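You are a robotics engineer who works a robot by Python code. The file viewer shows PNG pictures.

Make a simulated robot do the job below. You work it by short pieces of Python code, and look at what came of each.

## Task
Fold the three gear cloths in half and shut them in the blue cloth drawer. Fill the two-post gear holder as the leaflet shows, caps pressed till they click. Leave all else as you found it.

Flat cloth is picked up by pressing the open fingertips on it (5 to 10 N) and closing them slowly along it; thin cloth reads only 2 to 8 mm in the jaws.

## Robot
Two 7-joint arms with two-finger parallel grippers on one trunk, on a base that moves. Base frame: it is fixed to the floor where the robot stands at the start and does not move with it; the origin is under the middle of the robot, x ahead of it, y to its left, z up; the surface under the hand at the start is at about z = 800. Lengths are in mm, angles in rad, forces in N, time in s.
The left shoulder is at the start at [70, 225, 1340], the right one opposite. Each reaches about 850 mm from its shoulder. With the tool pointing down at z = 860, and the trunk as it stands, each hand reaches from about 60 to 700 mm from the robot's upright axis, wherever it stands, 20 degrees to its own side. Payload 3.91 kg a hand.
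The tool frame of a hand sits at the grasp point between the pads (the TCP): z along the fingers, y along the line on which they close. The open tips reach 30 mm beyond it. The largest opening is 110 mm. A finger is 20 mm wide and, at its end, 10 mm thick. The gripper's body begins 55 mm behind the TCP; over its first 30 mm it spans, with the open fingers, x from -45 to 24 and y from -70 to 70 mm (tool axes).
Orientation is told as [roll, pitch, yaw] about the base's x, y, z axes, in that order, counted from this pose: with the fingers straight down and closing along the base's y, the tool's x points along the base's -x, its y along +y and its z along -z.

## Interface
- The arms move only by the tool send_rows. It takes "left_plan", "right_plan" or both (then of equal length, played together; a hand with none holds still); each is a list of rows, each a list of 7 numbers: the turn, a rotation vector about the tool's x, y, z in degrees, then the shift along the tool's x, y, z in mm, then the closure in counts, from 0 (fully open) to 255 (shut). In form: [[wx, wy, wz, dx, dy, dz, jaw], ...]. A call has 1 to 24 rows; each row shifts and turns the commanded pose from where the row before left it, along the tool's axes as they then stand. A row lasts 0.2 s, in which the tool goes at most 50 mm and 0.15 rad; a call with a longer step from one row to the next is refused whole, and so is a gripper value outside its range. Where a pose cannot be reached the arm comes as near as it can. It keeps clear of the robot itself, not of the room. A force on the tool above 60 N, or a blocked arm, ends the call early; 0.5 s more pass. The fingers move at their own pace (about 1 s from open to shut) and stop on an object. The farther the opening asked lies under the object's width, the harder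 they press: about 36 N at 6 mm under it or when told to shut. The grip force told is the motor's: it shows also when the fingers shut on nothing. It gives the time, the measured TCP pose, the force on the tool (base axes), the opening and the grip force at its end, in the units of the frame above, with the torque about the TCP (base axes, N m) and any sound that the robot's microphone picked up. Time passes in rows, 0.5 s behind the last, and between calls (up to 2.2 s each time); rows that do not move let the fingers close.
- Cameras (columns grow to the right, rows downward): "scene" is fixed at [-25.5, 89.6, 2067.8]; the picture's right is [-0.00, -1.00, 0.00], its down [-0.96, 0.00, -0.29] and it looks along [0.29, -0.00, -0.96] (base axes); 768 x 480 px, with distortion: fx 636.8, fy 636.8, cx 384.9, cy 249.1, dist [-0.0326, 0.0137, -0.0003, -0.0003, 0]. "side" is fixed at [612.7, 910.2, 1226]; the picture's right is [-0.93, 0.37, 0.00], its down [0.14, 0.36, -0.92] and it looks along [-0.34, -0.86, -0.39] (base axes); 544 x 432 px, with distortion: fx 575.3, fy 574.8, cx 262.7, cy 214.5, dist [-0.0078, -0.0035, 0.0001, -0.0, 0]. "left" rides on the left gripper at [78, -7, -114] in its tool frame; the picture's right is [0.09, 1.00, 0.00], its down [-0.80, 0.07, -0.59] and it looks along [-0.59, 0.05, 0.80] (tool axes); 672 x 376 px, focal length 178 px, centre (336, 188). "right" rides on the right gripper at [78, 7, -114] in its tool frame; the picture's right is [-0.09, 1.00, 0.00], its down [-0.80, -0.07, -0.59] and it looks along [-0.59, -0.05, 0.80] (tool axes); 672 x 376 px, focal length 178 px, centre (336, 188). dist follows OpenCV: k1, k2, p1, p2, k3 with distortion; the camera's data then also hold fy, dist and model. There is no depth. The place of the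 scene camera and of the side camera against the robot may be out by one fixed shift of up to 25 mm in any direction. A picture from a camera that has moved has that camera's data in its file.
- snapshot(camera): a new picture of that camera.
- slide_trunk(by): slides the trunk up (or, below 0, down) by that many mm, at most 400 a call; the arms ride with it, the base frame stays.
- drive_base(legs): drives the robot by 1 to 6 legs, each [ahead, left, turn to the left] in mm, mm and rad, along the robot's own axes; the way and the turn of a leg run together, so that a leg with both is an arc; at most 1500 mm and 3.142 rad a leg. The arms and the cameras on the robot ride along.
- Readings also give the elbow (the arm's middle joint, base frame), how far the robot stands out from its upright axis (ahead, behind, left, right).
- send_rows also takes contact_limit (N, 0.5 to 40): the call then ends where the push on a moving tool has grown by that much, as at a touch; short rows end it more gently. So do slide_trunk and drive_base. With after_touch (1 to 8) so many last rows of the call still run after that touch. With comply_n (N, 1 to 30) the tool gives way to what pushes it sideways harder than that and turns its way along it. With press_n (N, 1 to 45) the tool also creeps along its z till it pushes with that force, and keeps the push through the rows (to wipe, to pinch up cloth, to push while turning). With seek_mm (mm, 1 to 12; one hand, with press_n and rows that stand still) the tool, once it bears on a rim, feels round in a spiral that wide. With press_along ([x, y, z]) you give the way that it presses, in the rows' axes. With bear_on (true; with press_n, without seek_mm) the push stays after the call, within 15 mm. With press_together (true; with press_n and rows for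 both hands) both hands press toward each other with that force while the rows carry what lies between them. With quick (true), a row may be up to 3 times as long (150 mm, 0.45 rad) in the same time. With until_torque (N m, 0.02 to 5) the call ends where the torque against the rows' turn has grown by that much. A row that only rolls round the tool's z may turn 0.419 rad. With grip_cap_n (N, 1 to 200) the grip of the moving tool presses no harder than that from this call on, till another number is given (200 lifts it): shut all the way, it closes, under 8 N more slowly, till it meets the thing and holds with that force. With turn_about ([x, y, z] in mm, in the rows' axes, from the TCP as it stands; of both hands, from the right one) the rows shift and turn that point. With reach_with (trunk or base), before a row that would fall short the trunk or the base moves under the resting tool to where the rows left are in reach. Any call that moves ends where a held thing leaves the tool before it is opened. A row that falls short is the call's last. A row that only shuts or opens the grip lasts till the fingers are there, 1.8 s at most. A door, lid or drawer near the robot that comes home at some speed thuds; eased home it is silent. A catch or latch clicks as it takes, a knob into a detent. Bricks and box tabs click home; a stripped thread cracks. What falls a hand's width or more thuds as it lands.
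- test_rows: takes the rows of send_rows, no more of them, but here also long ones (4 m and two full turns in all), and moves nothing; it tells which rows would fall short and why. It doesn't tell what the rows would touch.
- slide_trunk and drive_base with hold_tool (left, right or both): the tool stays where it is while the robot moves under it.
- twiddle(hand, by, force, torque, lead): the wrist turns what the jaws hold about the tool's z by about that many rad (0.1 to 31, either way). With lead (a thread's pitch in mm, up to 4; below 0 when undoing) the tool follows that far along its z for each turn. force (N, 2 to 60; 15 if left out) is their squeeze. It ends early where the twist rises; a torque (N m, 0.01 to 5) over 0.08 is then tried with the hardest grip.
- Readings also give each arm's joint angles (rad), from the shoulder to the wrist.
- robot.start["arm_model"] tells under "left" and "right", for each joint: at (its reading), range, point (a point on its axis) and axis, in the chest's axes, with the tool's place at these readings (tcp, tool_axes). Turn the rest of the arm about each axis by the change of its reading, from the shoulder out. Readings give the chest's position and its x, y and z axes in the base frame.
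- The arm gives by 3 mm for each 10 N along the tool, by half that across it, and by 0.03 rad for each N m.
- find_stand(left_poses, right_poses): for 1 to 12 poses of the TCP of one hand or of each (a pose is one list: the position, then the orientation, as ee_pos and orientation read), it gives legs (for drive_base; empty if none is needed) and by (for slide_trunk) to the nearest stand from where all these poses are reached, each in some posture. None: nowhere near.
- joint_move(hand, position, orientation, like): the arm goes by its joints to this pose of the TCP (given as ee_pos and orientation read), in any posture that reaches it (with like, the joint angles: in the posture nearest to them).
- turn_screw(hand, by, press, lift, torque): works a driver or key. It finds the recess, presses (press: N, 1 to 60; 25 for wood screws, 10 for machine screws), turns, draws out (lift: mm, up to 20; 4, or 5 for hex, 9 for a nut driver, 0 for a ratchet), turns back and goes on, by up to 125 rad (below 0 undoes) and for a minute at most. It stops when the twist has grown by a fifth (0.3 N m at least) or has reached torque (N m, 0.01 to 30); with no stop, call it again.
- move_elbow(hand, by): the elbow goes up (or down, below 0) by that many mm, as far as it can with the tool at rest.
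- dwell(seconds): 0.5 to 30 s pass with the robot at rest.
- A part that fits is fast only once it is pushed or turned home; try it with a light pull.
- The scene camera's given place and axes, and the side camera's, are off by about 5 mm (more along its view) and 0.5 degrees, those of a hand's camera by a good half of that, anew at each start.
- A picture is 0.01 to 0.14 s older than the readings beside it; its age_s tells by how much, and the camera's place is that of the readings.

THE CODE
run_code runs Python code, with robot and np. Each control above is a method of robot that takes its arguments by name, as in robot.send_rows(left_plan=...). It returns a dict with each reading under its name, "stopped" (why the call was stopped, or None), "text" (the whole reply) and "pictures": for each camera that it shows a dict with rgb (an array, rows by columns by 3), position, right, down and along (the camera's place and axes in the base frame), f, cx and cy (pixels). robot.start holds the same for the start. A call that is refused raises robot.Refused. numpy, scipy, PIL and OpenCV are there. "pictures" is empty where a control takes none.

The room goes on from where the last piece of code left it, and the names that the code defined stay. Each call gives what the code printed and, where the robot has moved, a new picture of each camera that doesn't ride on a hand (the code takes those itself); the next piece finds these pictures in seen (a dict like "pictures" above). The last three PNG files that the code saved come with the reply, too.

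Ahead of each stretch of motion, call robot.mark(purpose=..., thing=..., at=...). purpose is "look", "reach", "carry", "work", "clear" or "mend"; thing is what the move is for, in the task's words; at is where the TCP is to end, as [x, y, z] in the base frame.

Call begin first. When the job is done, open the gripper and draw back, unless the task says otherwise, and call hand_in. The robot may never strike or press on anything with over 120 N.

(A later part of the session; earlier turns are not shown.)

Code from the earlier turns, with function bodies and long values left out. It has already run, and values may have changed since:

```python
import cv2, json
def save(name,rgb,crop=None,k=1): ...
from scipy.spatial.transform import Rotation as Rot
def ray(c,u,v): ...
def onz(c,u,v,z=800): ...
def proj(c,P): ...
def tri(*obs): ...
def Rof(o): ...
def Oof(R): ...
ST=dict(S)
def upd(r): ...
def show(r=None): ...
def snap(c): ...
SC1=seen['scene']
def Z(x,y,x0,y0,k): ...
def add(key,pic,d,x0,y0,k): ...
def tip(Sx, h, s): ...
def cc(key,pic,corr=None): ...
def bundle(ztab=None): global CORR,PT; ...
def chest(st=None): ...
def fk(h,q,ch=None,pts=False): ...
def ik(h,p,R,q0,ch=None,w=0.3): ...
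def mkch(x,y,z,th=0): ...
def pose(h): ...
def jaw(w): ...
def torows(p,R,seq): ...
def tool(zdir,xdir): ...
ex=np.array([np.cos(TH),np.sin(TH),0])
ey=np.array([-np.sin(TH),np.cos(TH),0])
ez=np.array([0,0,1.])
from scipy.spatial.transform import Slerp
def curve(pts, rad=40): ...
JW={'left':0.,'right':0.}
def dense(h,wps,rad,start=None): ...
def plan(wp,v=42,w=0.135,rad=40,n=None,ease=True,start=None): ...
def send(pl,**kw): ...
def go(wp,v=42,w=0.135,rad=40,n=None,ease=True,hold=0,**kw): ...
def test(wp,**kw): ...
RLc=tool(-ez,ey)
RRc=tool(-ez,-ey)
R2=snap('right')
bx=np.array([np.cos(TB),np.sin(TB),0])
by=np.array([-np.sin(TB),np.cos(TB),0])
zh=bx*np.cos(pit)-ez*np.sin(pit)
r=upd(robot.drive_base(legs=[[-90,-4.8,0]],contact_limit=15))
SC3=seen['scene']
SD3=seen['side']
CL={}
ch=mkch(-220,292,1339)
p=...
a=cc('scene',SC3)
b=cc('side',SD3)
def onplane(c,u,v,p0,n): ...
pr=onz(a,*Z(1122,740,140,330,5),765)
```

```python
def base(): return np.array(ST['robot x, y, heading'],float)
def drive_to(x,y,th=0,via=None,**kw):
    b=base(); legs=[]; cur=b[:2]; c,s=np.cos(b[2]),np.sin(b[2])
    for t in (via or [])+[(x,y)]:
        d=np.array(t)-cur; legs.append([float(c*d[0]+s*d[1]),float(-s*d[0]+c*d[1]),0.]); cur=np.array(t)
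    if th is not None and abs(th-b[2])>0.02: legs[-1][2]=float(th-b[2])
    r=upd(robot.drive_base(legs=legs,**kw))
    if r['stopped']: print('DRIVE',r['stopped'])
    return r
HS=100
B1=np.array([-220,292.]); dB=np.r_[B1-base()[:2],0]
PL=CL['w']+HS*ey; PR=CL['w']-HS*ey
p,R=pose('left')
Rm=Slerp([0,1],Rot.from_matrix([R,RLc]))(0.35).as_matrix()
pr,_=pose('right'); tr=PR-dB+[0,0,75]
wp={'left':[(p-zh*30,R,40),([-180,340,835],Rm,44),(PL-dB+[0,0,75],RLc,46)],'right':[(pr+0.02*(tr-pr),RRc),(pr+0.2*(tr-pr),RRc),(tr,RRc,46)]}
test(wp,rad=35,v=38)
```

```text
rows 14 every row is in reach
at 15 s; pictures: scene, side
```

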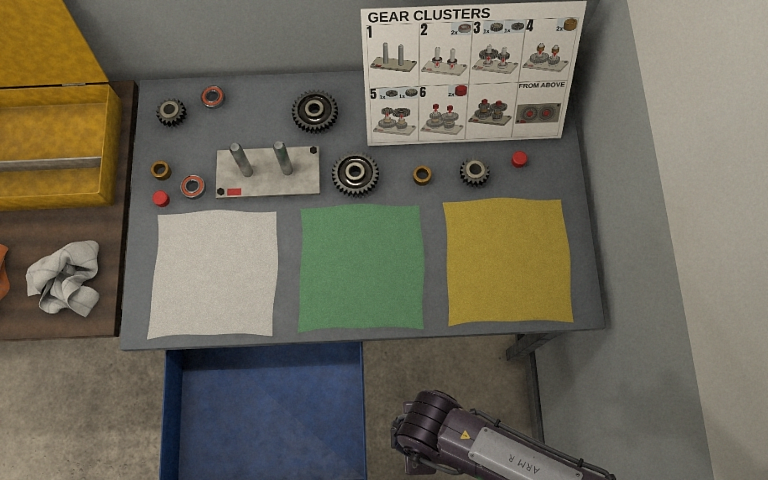

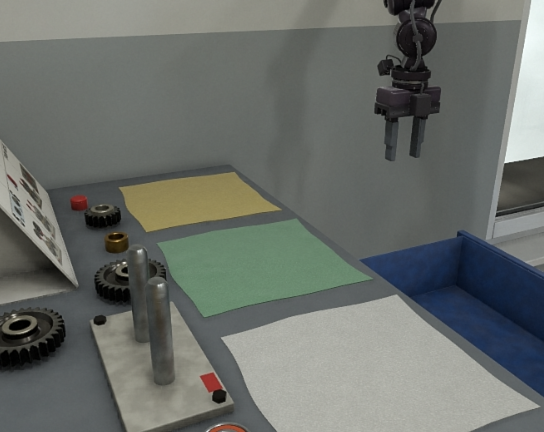

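```python
robot.mark(purpose='clear',thing='blue cloth drawer handle',at=(PL-dB+[0,0,75]).tolist())
JW['left']=jaw(40)
pl,_=plan(wp,rad=35,v=38)
pl['left_plan']=[[0,0,0,0,0,0,jaw(40)]]+pl['left_plan']; pl['right_plan']=[[0,0,0,0,0,0,JW['right']]]+pl['right_plan']
r=send(pl); show()
if not r['stopped']:
    robot.mark(purpose='reach',thing='white gear cloth',at=(PL+[0,0,75]).tolist())
    drive_to(*B1); show()
L4=snap('left'); R4=snap('right'); save('b.png',L4['rgb'],k=2); save('c.png',R4['rgb'],k=2)
```

```text
>> left joints allow a turn about the tool's z of: [2.618, -1.571] | right joints allow a turn about the tool's z of: [3.142, -4.363]
t 20.9 stopped None base [-416.3, 228.4, -0.0] chest [-411.9, 227.0, 1338.5]
left [99.5, 477.3, 876.5] [0.002, 0.0, -1.539] F [1.1, 1.0, 0.3] w 45.8 g 0.0 q [0.213, 0.009, 0.075, 1.466, -0.08, -1.674, -1.536] el [-264.0, 455.0, 1050.0]
right [106.3, 276.8, 876.8] [0.0, 0.002, 1.599] F [1.6, -1.2, -1.9] w 45.1 g 0.0 q [1.311, -0.187, -1.953, 0.742, -1.155, 0.059, 0.963] el [-68.0, 75.0, 1257.0]
t 23.5 stopped None base [-220.5, 288.3, 0.003] chest [-215.3, 287.5, 1338.5]
left [296.4, 536.6, 876.1] [0.0, -0.002, -1.541] F [2.1, -1.0, 1.7] w 45.8 g 0.1 q [0.215, 0.007, 0.079, 1.464, -0.082, -1.676, -1.536] el [-68.0, 514.0, 1050.0]
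right [302.8, 336.0, 876.6] [0.0, 0.002, 1.597] F [0.3, 0.0, -0.6] w 45.1 g 0.1 q [1.311, -0.187, -1.953, 0.744, -1.155, 0.059, 0.963] el [128.0, 134.0, 1257.0]
at 23 s; pictures: scene, side, b.png, c.png
```

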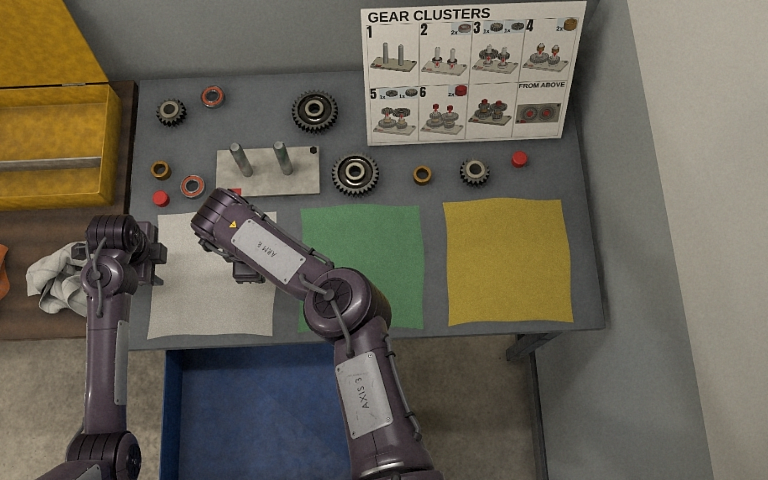

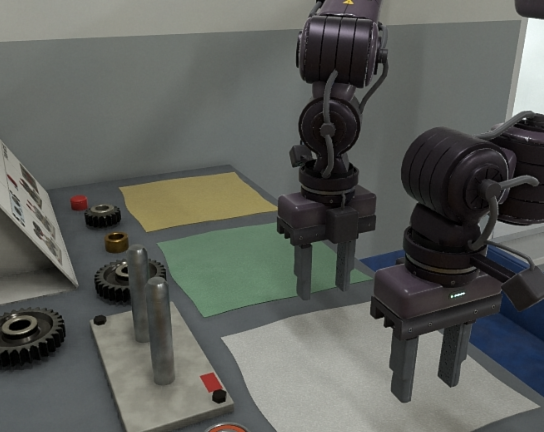

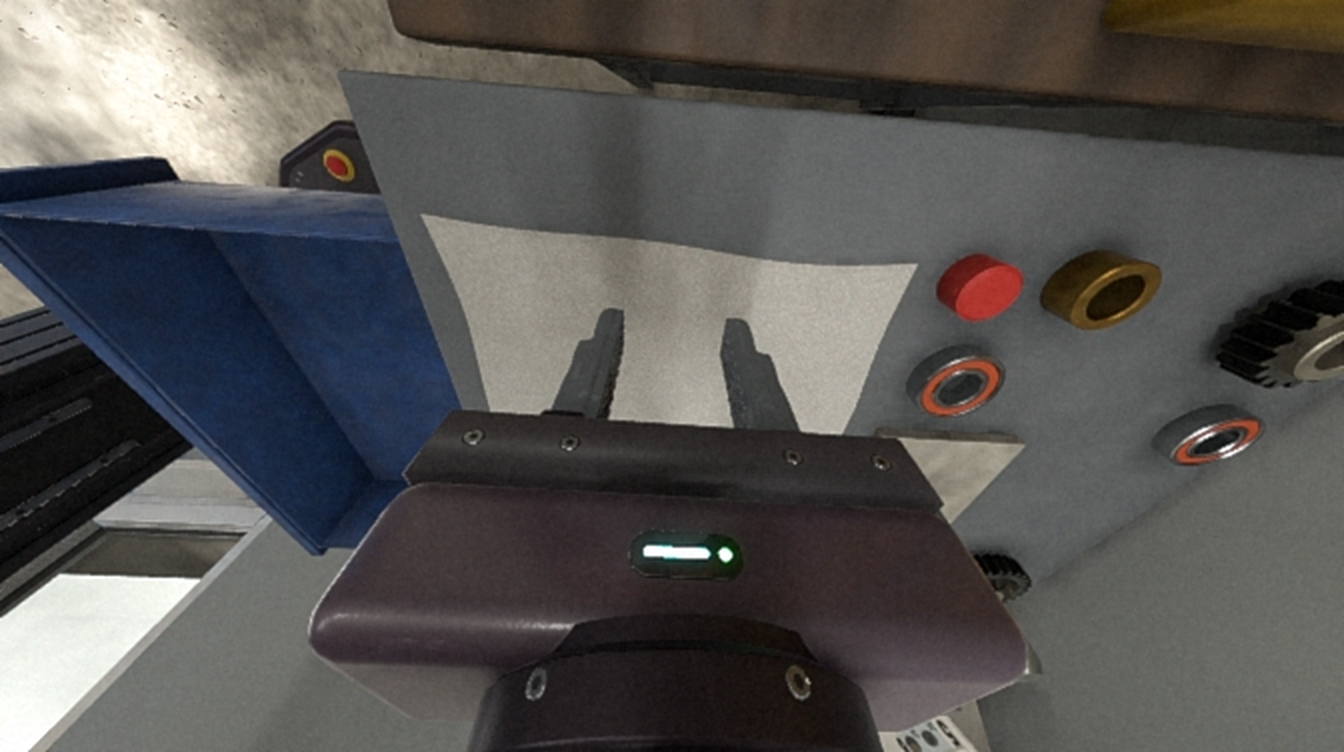

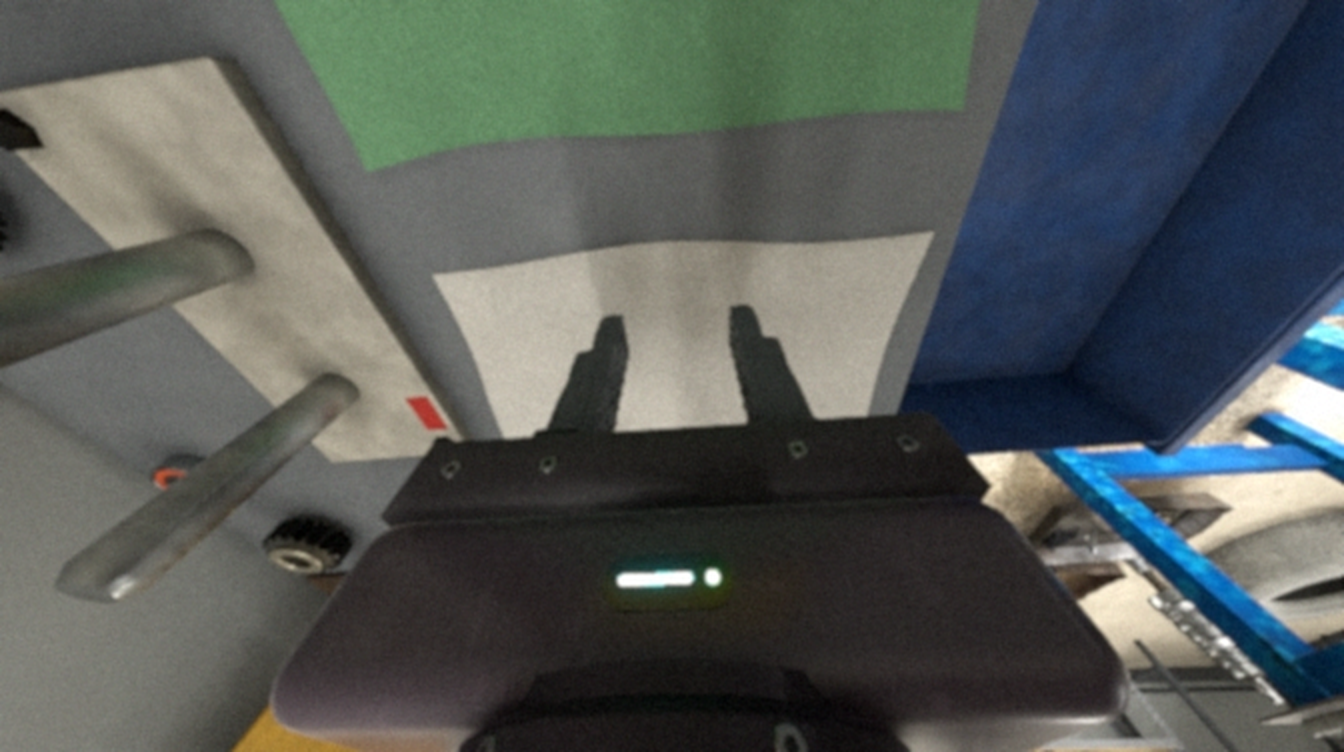

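```python
add('left',L4,dict(wNL=(421,213),wFL=(918,264)),0,0,2)
add('right',R4,dict(wNR=(933,232),wFR=(432,274),gFL=(368,171),gNL=(962,109),p_red=(426,413)),0,0,2)
add('right',R2,dict(yNL=(450,139),yFL=(33,181),gNR=(494,232),gFR=(128,263),gFL=(352,485)),0,0,2)
bundle()
def ortho(c,x0,x1,y0,y1,z,res=1.0):
    xs=np.arange(x1,x0,-res); ys=np.arange(y1,y0,-res); X,Y=np.meshgrid(xs,ys,indexing='ij')
    uv=proj(c,np.c_[X.ravel(),Y.ravel(),np.full(X.size,z)]).astype(np.float32)-0.5
    return cv2.remap(c['rgb'],uv[:,0].reshape(X.shape),uv[:,1].reshape(X.shape),cv2.INTER_CUBIC),X,Y
im,X,Y=ortho(cc('scene',SC1),150,480,-320,600,801)
from scipy import ndimage as ndi
for c in 'wgy':
    m=np.mean([PT[c+k] for k in('FL','FR','NL','NR')],axis=0); i,j=int(480-m[0]),int(600-m[1])
    f=cv2.GaussianBlur(im,(0,0),1.5).astype(float); col=f[i-20:i+20,j-20:j+20].mean((0,1)); bg=np.array([95,95,95.])
    t=((f-bg)@(col-bg))/((col-bg)@(col-bg)); lab,_=ndi.label(t>0.5); M=ndi.binary_fill_holes(lab==lab[i,j])
    CL[c]=np.array([X[M].mean(),Y[M].mean(),801.]); 
    u=(X[M]-CL[c][0])*ex[0]+(Y[M]-CL[c][1])*ex[1]; v=(X[M]-CL[c][0])*ey[0]+(Y[M]-CL[c][1])*ey[1]
    print(c,m,CL[c],M.sum(),'size',u.std()*12**.5,v.std()*12**.5,'mid at ends',[round(u[np.abs(v-s)<12].mean(),1) for s in(100,0,-100)])
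```

```text
z 801.5522727817532 {'scene': (array([  0.1,   1.4, -13.6]), [-0.3, -0.08, -0.18]), 'side': (array([  0.2, -18. ,  -8.9]), [-0.03, 0.46, 0.18]), 'left': (array([ 0.5, -0.4, -6.4]), [-0.05, -0.36, -0.14]), 'right': (array([-1.1, -1.3,  0.6]), [-0.07, -0.59, 0.07])}
big [('left', 'wFL', array([-1.6, -0.4]))]
w [299.3 441.4 801.5] [304.1 438.9 801. ] 64324 size 258.39517942711996 248.22168639023323 mid at ends [np.float64(-1.7), np.float64(2.5), np.float64(-3.3)]
g [313.7 143.  801.6] [318.6 140.7 801. ] 64197 size 257.7074182901813 248.463348183766 mid at ends [np.float64(-1.7), np.float64(2.2), np.float64(-3.1)]
y [ 327.9 -156.7  801.6] [ 332.9 -158.7  801. ] 64155 size 257.61204965924844 248.31673631604409 mid at ends [np.float64(-1.3), np.float64(2.3), np.float64(-3.5)]
at 23 s; pictures: none, as the robot has not moved
```

```python
def pinch_pts(c): 
    m=CL[c]-2*ex; return m+HS*ey,m-HS*ey
def pinch(name,c):
    PL,PR=pinch_pts(c)
    robot.mark(purpose='work',thing=name,at=(PL+[0,0,30]).tolist())
    js=[46]*5+list(np.linspace(42,0,11))+[0,0]
    rows=[[0,0,0,0,0,0,jaw(w)] for w in js]
    return send({'left_plan':rows,'right_plan':rows},press_n=7)
PL,PR=pinch_pts('w')
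robot.mark(purpose='reach',thing='white gear cloth',at=(PL+[0,0,33]).tolist())
r=go({'left':[(PL+[0,0,33.5],RLc,46)],'right':[(PR+[0,0,33.5],RRc,46)]},v=16); show()
r=pinch('white gear cloth','w'); show()
L5=snap('left'); R5=snap('right'); save('b.png',L5['rgb'],k=2); save('c.png',R5['rgb'],k=2)
```

```text
>> left joints allow a turn about the tool's z of: [3.142, -3.142] | right joints allow a turn about the tool's z of: [3.316, -4.363]
t 25.3 stopped None base [-220.5, 288.2, 0.003] chest [-215.7, 287.4, 1338.5]
left [299.4, 538.3, 834.8] [0.0, -0.002, -1.541] F [1.6, 0.0, 1.2] w 45.8 g 0.1 q [0.227, 0.017, 0.075, 1.333, -0.087, -1.557, -1.529] el [-64.0, 517.0, 1051.0]
right [305.9, 339.5, 834.4] [0.003, 0.002, 1.606] F [0.5, -1.9, 0.0] w 45.1 g 0.1 q [1.194, -0.328, -2.051, 0.44, -1.094, 0.143, 0.853] el [104.0, 173.0, 1228.0]
>> left joints allow a turn about the tool's z of: [3.142, -2.967] | right joints allow a turn about the tool's z of: [0.0, -4.189]
t 32.4 stopped None base [-220.5, 288.2, 0.003] chest [-217.8, 286.9, 1338.6]
left [299.2, 538.4, 831.5] [0.003, 0.002, -1.538] F [1.7, -0.1, 5.2] w 2.4 g 36.0 q [0.23, 0.021, 0.07, 1.318, -0.089, -1.541, -1.52] el [-63.0, 518.0, 1051.0]
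right [306.2, 339.2, 831.5] [-0.002, 0.003, 1.602] F [-1.1, -0.6, 6.9] w 2.2 g 36.4 q [1.175, -0.354, -2.068, 0.38, -1.089, 0.161, 0.836] el [98.0, 181.0, 1224.0]
at 32 s; pictures: scene, side, b.png, c.png
```

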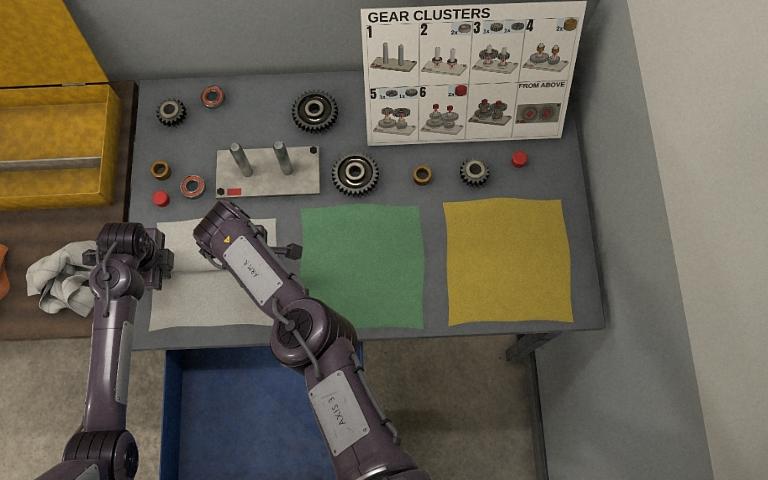

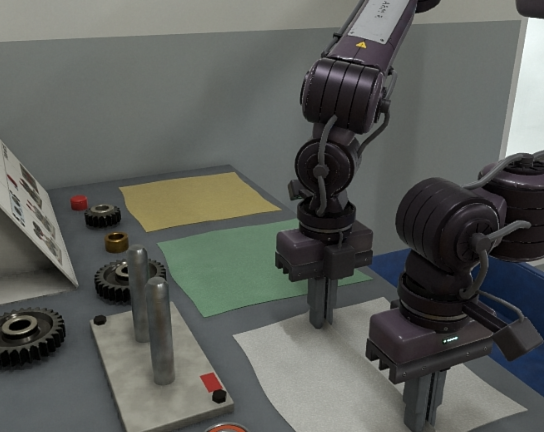

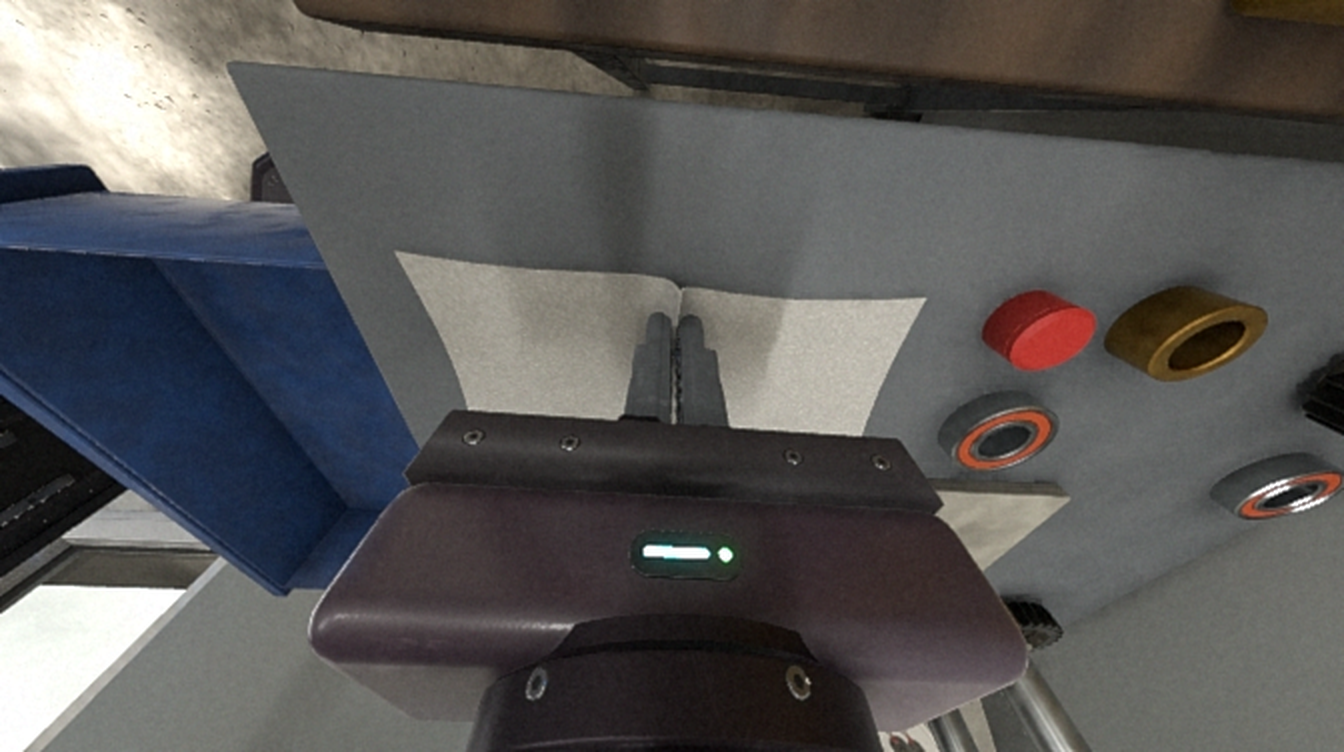

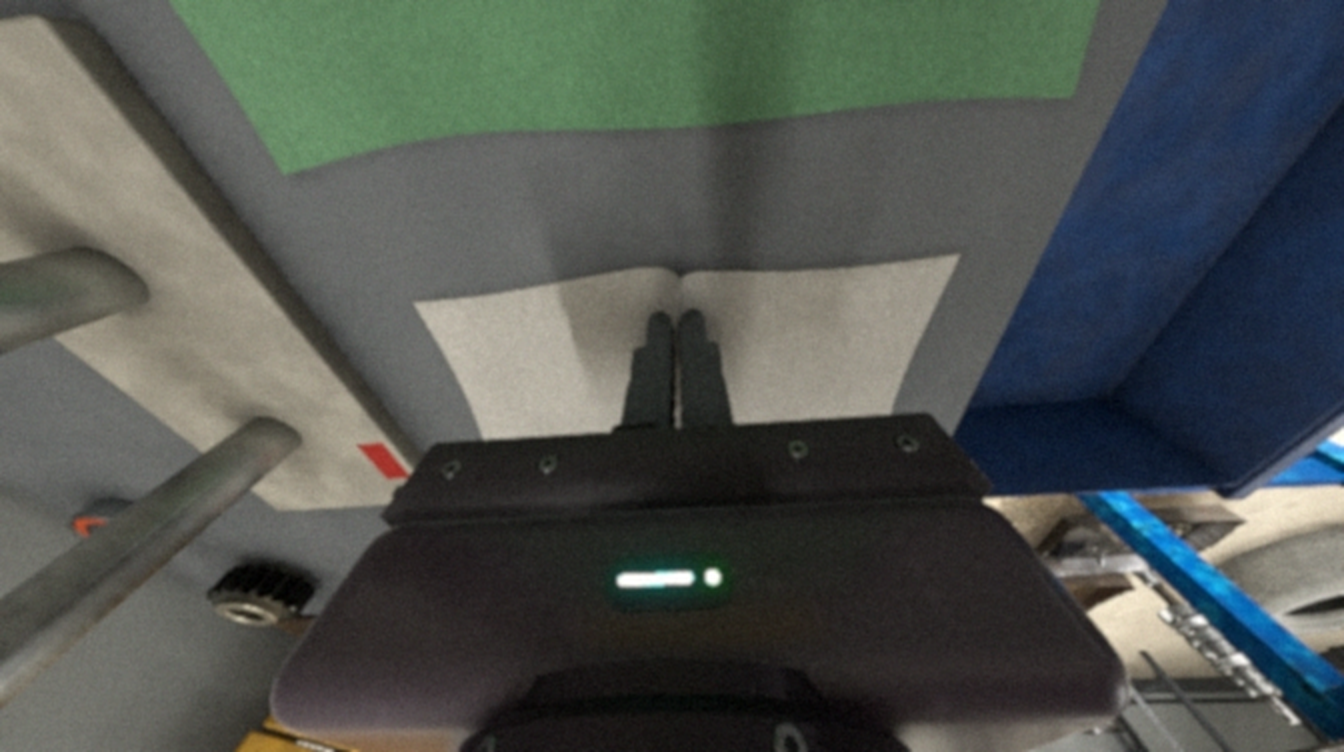

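```python
D0=np.array([156.5,336.5,0])
def both(c,th=0,w=None,ax=None,hs=None):
    ux,uy=ax or (bx,by); t=np.radians(th); zt=-ez*np.cos(t)+ux*np.sin(t); hs=hs or HS-0.5
    c=np.array(c,float)-30*zt
    return (c+hs*uy,tool(zt,uy),w),(c-hs*uy,tool(zt,-uy),w)
def W(*ps): return {'left':[p[0] for p in ps],'right':[p[1] for p in ps]}
def dr(u,z,v=0): return D0+u*bx+v*by+z*ez
m=CL['w']-2*ex
wp=W(both(m+[0,0,135],ax=(ex,ey)),both(dr(-35,925)))
test(wp,v=26,rad=45)
robot.mark(purpose='work',thing='white gear cloth',at=wp['left'][-1][0].tolist())
r=go(wp,v=26,rad=45); show()
L6=snap('left'); R6=snap('right'); save('b.png',L6['rgb'],k=2); save('c.png',R6['rgb'],k=2)
```

```text
rows 15 every row is in reach
>> left joints allow a turn about the tool's z of: [1.396, -0.524] | right joints allow a turn about the tool's z of: [1.571, -4.712]
t 35.9 stopped None base [-220.5, 288.2, 0.003] chest [-217.5, 285.8, 1338.4]
left [116.7, 433.5, 952.6] [-0.004, -0.002, -1.529] F [0.5, -1.5, 0.8] w 2.4 g 36.1 q [-0.305, 0.04, -0.232, 2.204, -0.087, -1.901, -1.21] el [-222.0, 518.0, 1047.0]
right [124.5, 232.7, 951.7] [0.003, -0.007, 1.618] F [1.1, 1.7, -0.7] w 2.2 g 36.0 q [1.496, 0.4, -1.923, 1.969, -1.236, -0.209, 1.497] el [130.0, -39.0, 1310.0]
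at 36 s; pictures: scene, side, b.png, c.png
```

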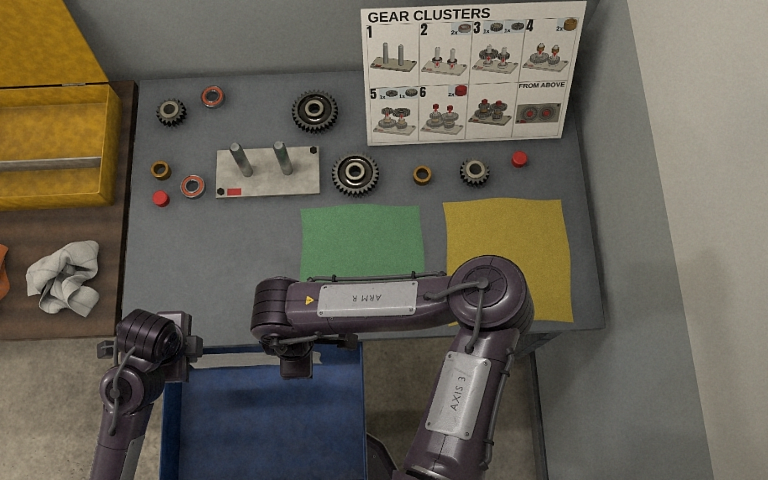

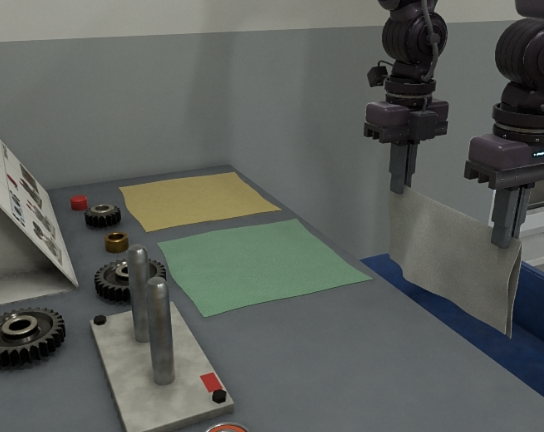

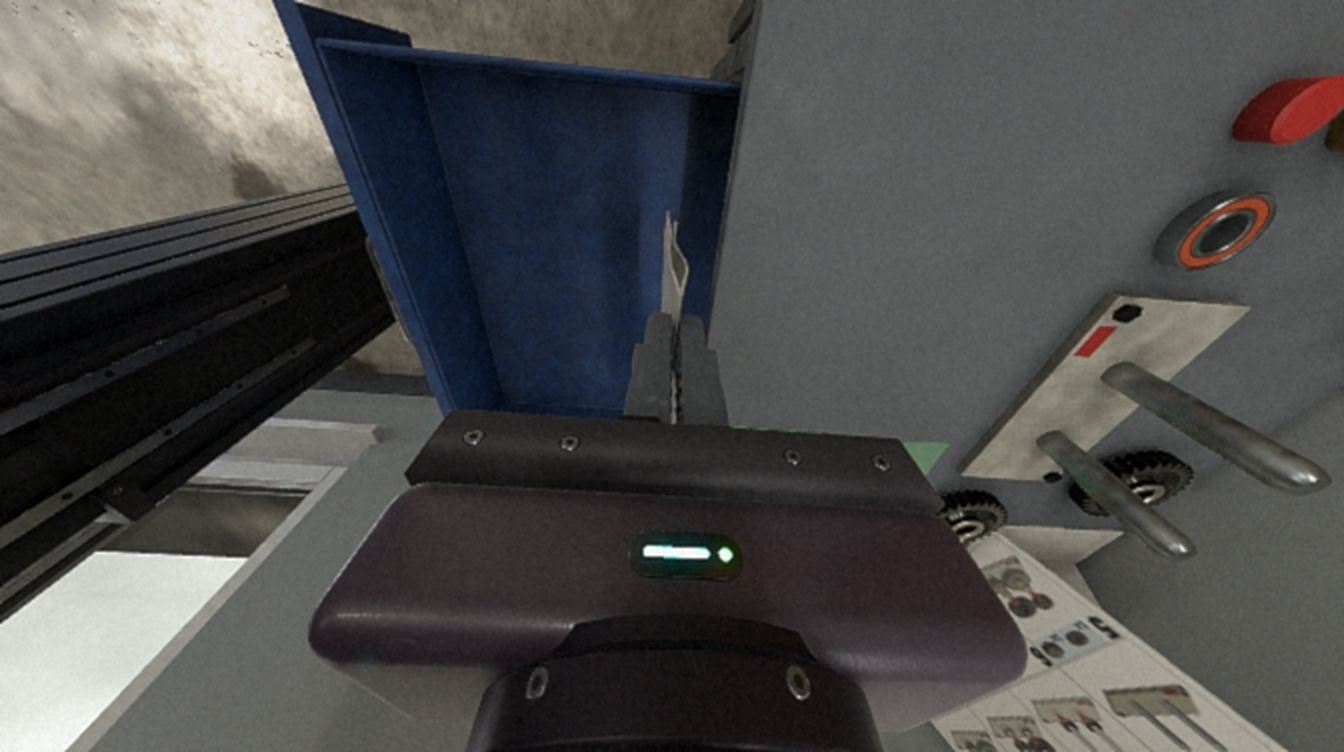

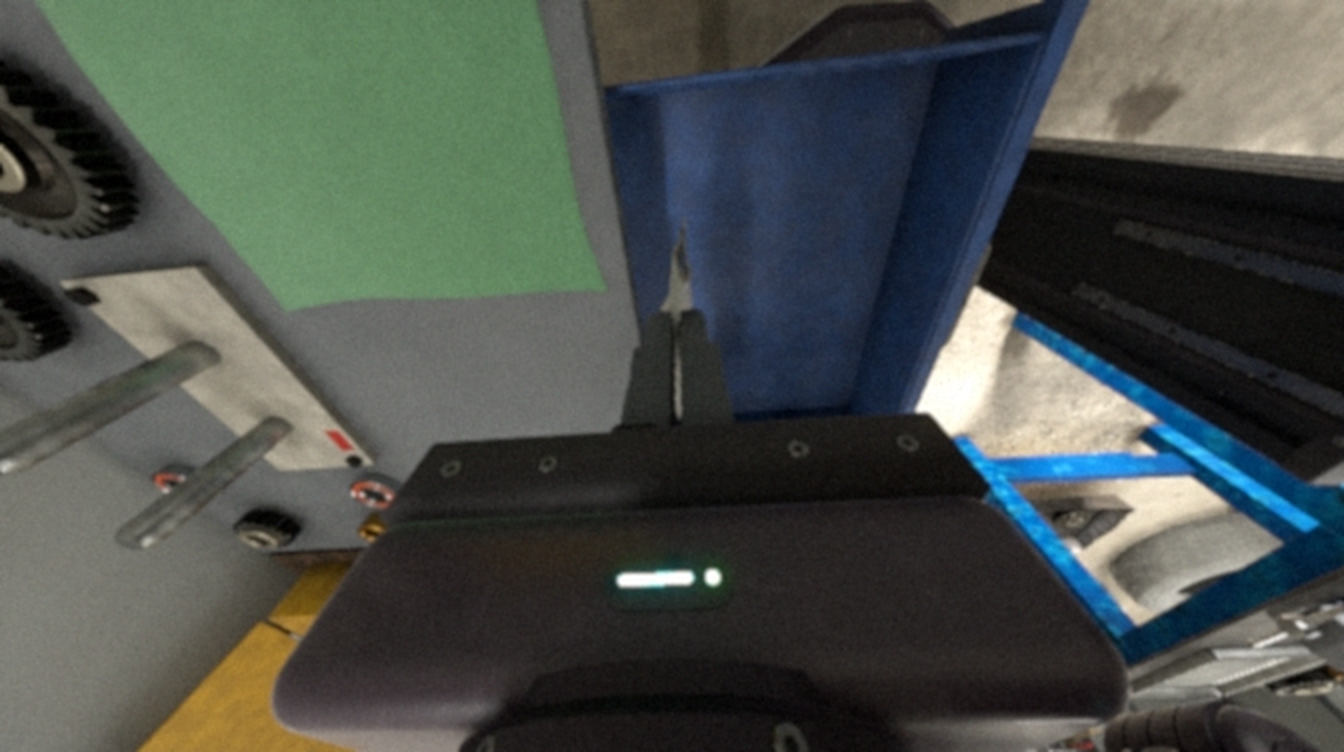

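```python
def laypath(zf,u0=0,v=0):
    return [both(dr(-20+u0,zf+135,v),12),both(dr(-75+u0,zf+58,v),19),both(dr(-133+u0,zf+10,v),20),both(dr(-146+u0,zf+8,v),20)]
wp=W(*laypath(659))
test(wp,v=17,rad=20)
```

```text
rows 21 every row is in reach
at 36 s; pictures: scene, side
```

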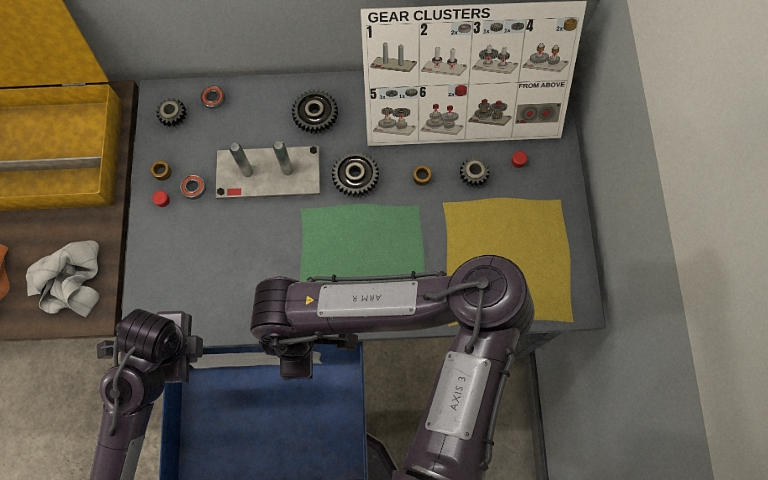

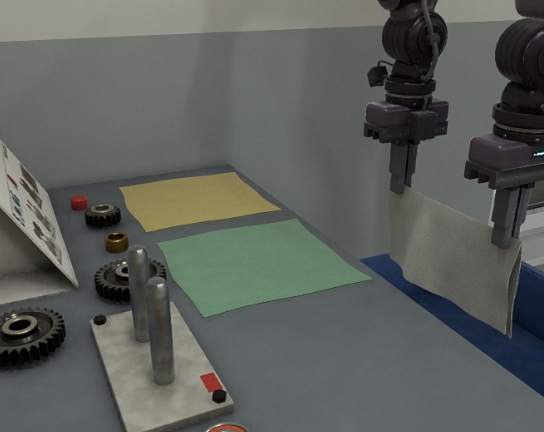

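```python
robot.mark(purpose='carry',thing='white gear cloth',at=wp['left'][-1][0].tolist())
r=go(wp,v=17,rad=20); show()
L7=snap('left'); R7=snap('right'); save('b.png',L7['rgb'],k=2); save('c.png',R7['rgb'],k=2)
```

```text
>> left joints allow a turn about the tool's z of: [4.014, -1.92] | right joints allow a turn about the tool's z of: [4.712, -4.363]
t 40.8 stopped None base [-220.4, 288.2, 0.003] chest [-219.4, 286.2, 1338.5]
left [-4.4, 428.5, 695.4] [0.351, 0.003, -1.518] F [1.5, 0.6, 3.0] w 2.4 g 35.9 q [-0.471, 0.464, -0.806, 1.63, 0.456, -0.721, -0.969] el [-263.0, 632.0, 1088.0]
right [5.8, 228.7, 695.7] [-0.351, 0.002, 1.623] F [1.1, 1.2, 0.6] w 2.2 g 36.0 q [0.826, 0.244, -2.346, 1.541, -0.311, -1.005, 0.976] el [55.0, 1.0, 1129.0]
at 41 s; pictures: scene, side, b.png, c.png
```

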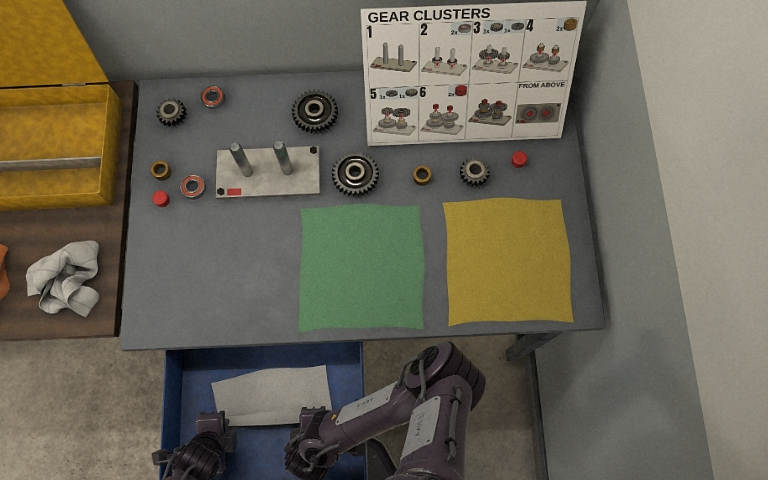

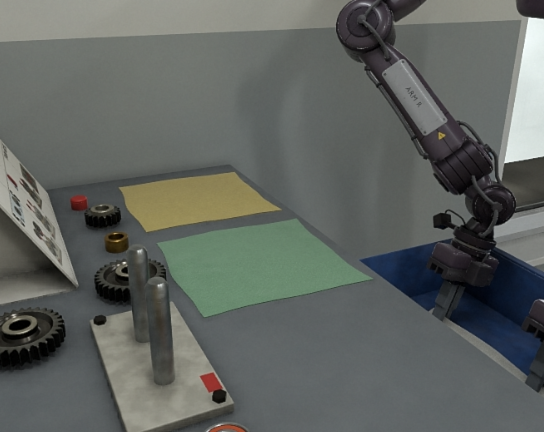

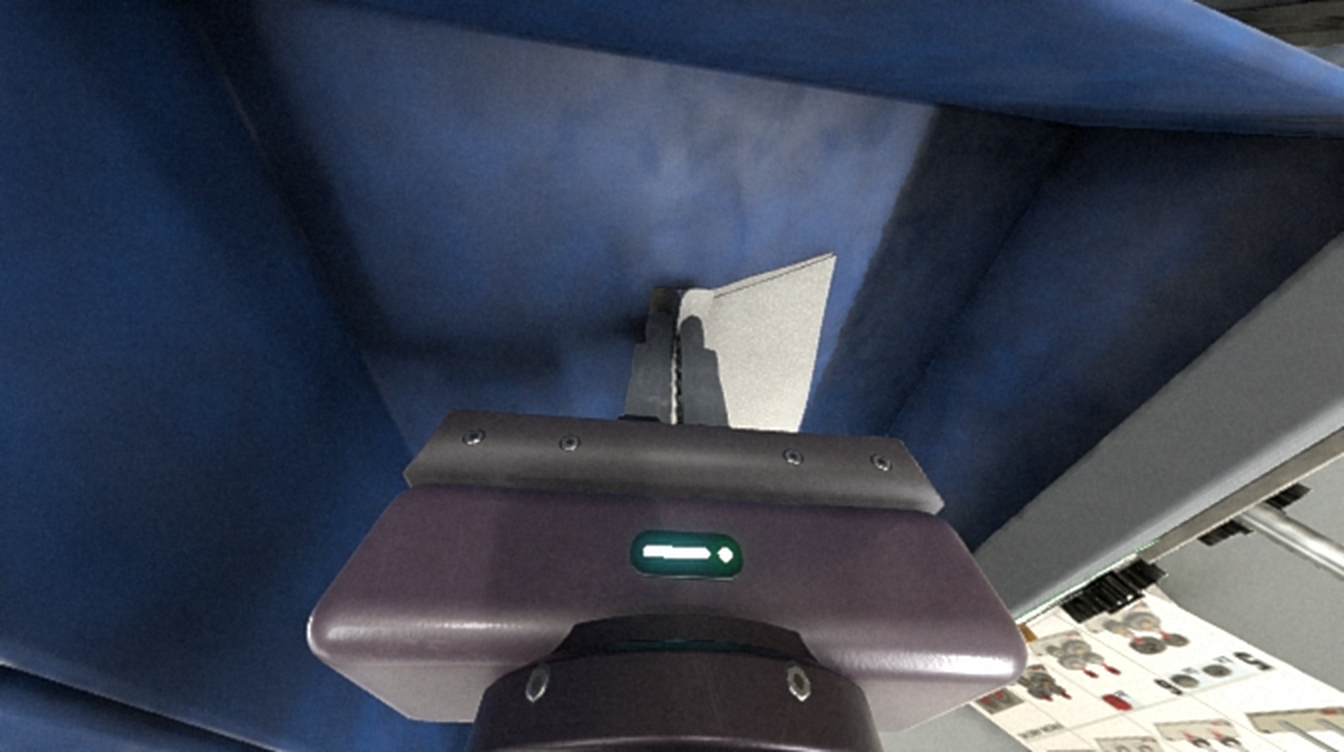

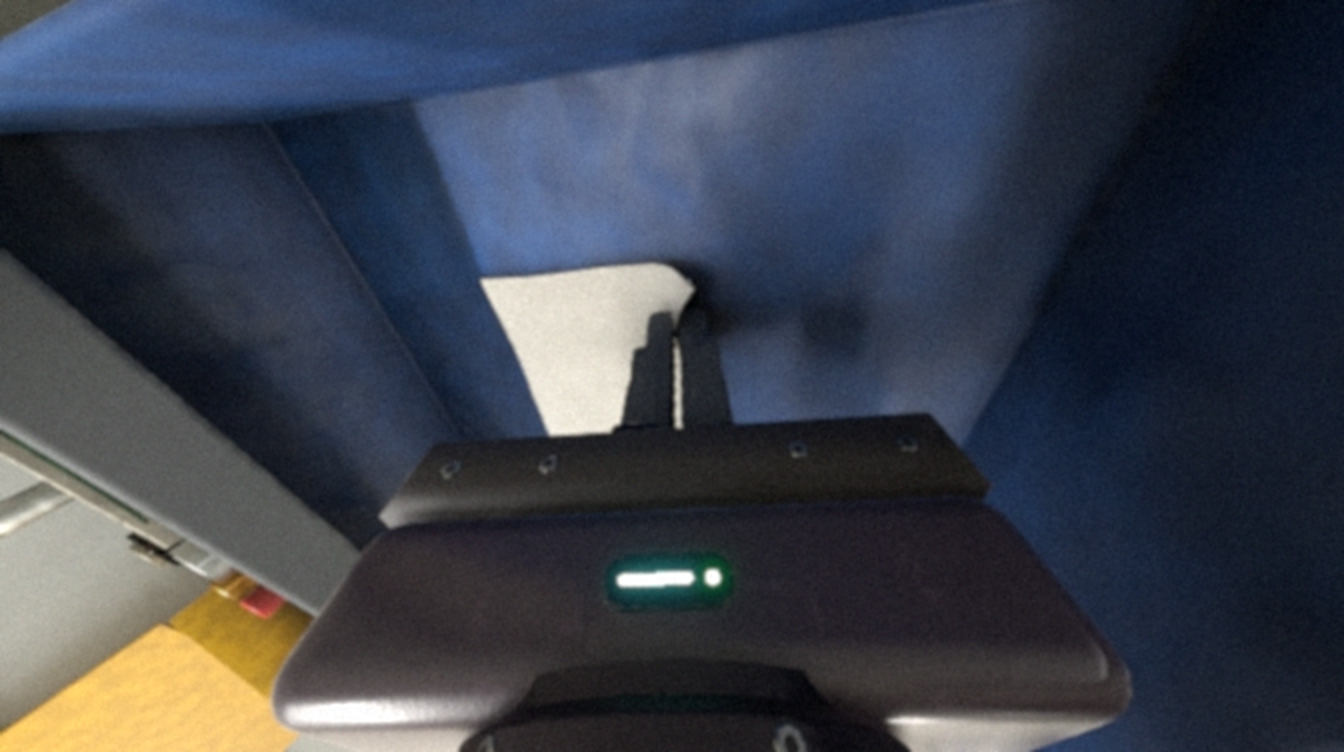

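```python
def release_to(zf,nxt,u0=0,v=0):
    JW['left']=JW['right']=jaw(15)
    wp=W(both(dr(-158+u0,zf+38,v),20,16),both(dr(-140+u0,850,v),10,30),*nxt)
    pl,_=plan(wp,v=36,rad=50)
    pre=[[0,0,0,0,0,0,jaw(15)]]
    return {k:pre+v for k,v in pl.items()},wp
m=CL['g']-2*ex
pl,wp=release_to(659,[both(m+[0,0,45],0,46,(ex,ey),HS)])
print(len(pl['left_plan']),robot.test_rows(**{k:v[:24] for k,v in pl.items()})['text'])
robot.mark(purpose='reach',thing='green gear cloth',at=wp['left'][-1][0].tolist())
r=send(pl); show()
L8=snap('left'); R8=snap('right'); save('b.png',L8['rgb'],k=2); save('c.png',R8['rgb'],k=2)
```

```text
18 left hand would fall short: row 16, 17, 18 (row 16: the arm would meet the robot's body; short by 31.0 mm and 0.017 rad; another posture of the arm reaches the last pose; with reach_with the robot looks for a place from which the rows are in reach)
>> left hand out of reach, approached as far as the arm can: row 16 (row 16: the arm would meet the robot's body; short by 29.0 mm and 0.017 rad) | left joints allow a turn about the tool's z of: [1.571, -0.175] | right joints allow a turn about the tool's z of: [2.618, -4.014]
t 46.1 stopped None base [-220.4, 288.2, 0.003] chest [-216.0, 284.2, 1338.5]
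left [256.6, 277.5, 876.0] [0.026, -0.003, -1.532] F [-1.2, 0.6, 0.9] w 45.3 g 0.0 q [0.248, -0.127, -0.564, 1.382, 0.216, -1.634, -1.171] el [-62.0, 462.0, 1056.0]
right [288.9, 62.6, 875.2] [-0.019, -0.002, 1.602] F [0.2, -1.6, -1.6] w 43.1 g 0.0 q [1.157, 0.672, -1.585, 1.332, -1.204, -0.258, 0.581] el [74.0, -111.0, 1239.0]
at 46 s; pictures: scene, side, b.png, c.png
```

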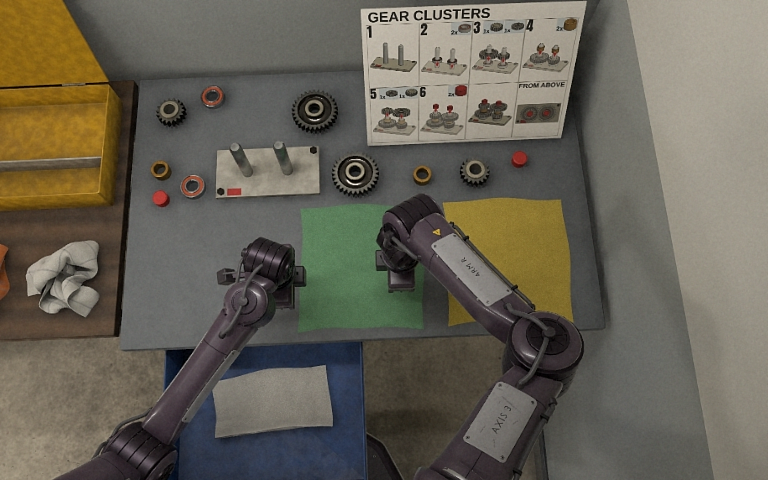

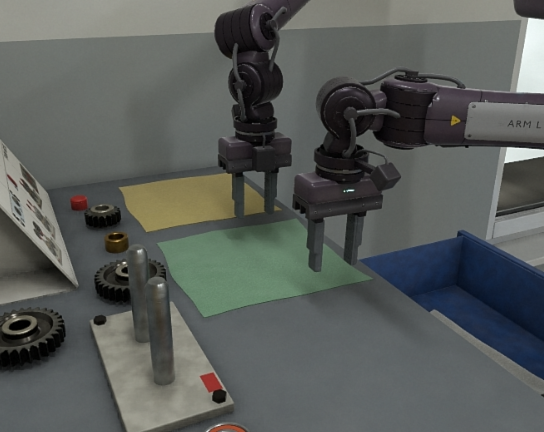

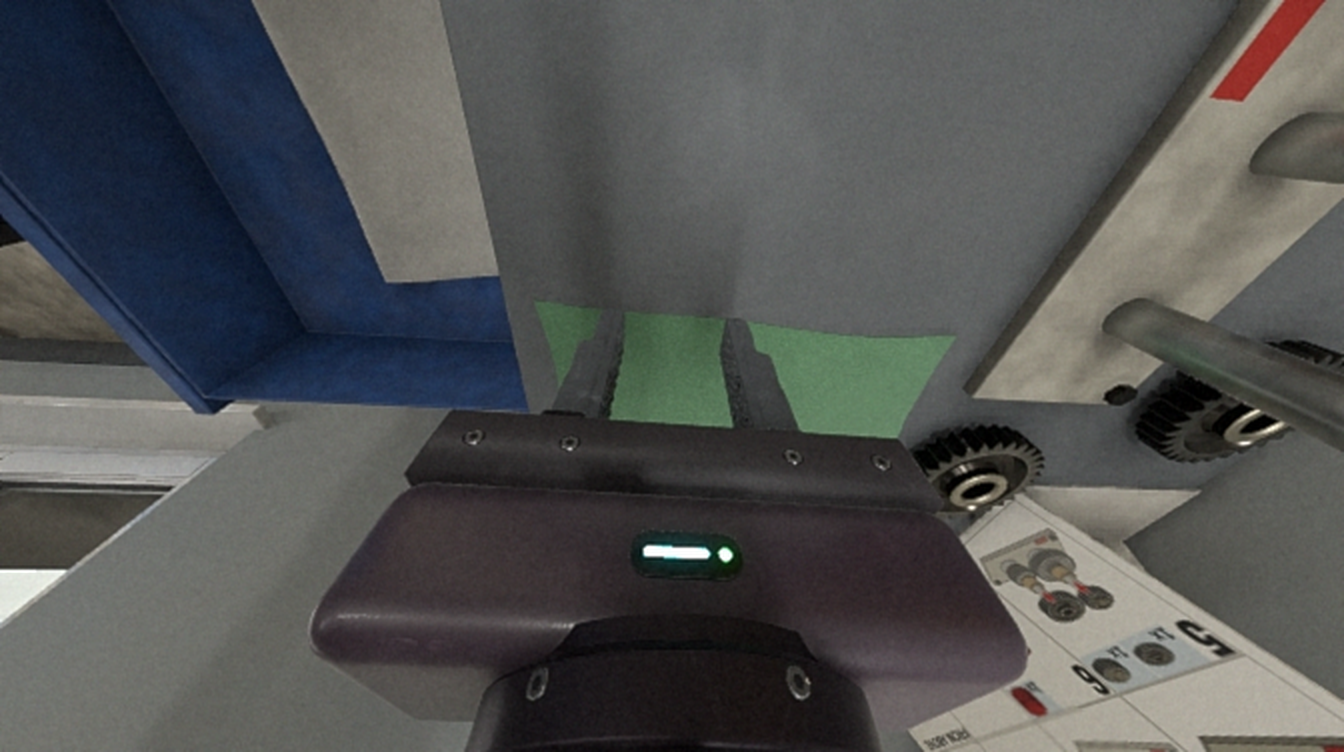

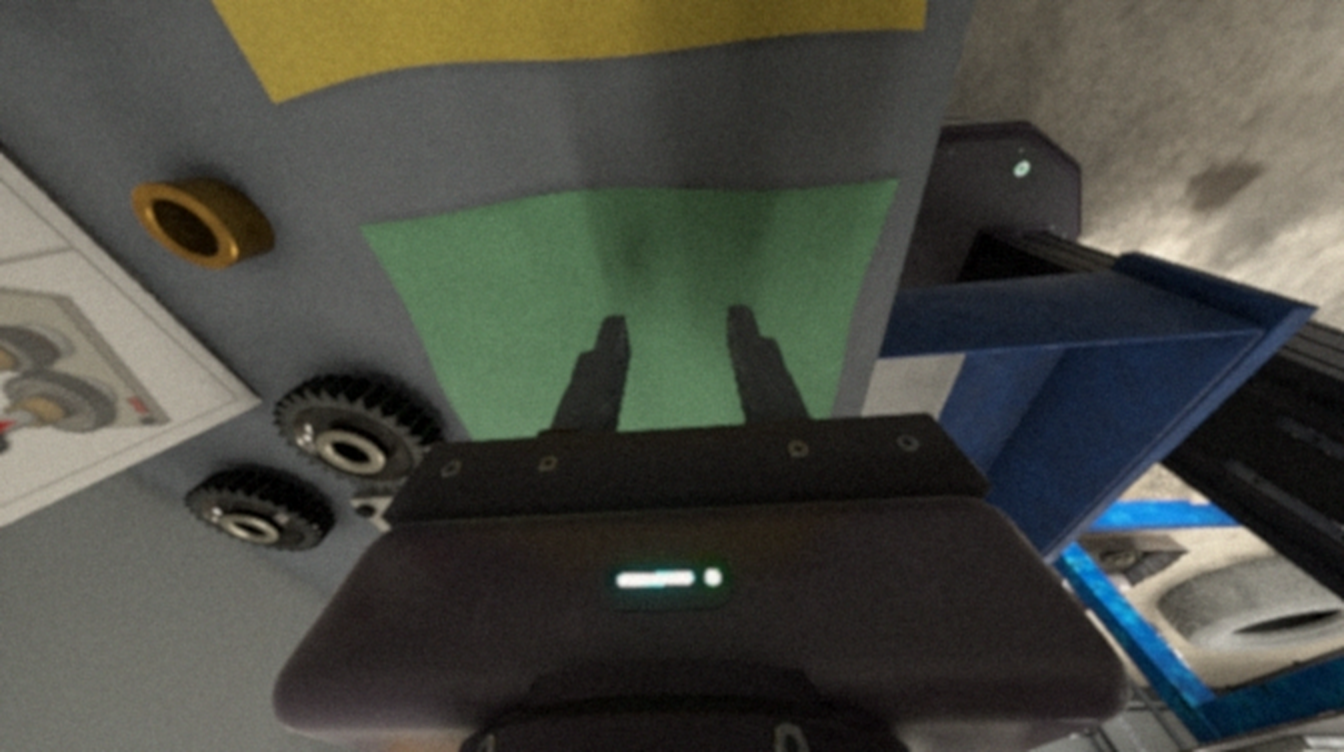

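```python
c=cc('right',R2)
for nm,pp in(('rightfront',[(912,215),(1344,415)]),('leftfront',[(886,288),(1230,590)])):
    for u,v in pp:
        o,d=ray(c,u/2,v/2); print(nm,np.degrees(np.arctan2(d[1],d[0])),o)
c=cc('left',L6)
for u,v in[(352,215),(0,375),(395,320),(0,615)]:
    o,d=ray(c,u/2,v/2); print(np.degrees(np.arctan2(d[1],d[0])),o)
PL,PR=pinch_pts('g')
print(robot.find_stand(left_poses=[list(PL+[0,0,31])+list(Oof(RLc))],right_poses=[list(PR+[0,0,31])+list(Oof(RRc))]))
a=cc('scene',seen['scene']); print([onz(a,*p,662) for p in[(211,381),(326,365),(333,426),(215,437)]])
```

```text
rightfront 156.96859976477606 [  65.2  -40.1 1041.7]
rightfront 156.49481604146587 [  65.2  -40.1 1041.7]
leftfront 142.49630754918832 [  65.2  -40.1 1041.7]
leftfront 141.89986240967616 [  65.2  -40.1 1041.7]
-158.1824526051942 [ 106.4  515.6 1070.5]
-155.1493266735101 [ 106.4  515.6 1070.5]
-141.73335165494714 [ 106.4  515.6 1070.5]
-141.5728454564634 [ 106.4  515.6 1070.5]
{'stopped': None, 'text': 'legs: [[75.0, 0.0, 0.0]]\nby: -100.0', 'legs': [[75.0, 0.0, 0.0]], 'by': -100.0, 'pictures': {}}
[array([ 97. , 466.8, 662. ]), array([132.3, 219.5, 662. ]), array([  4.4, 201.2, 662. ]), array([-19.3, 449.3, 662. ])]
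at 46 s; pictures: scene, side
```

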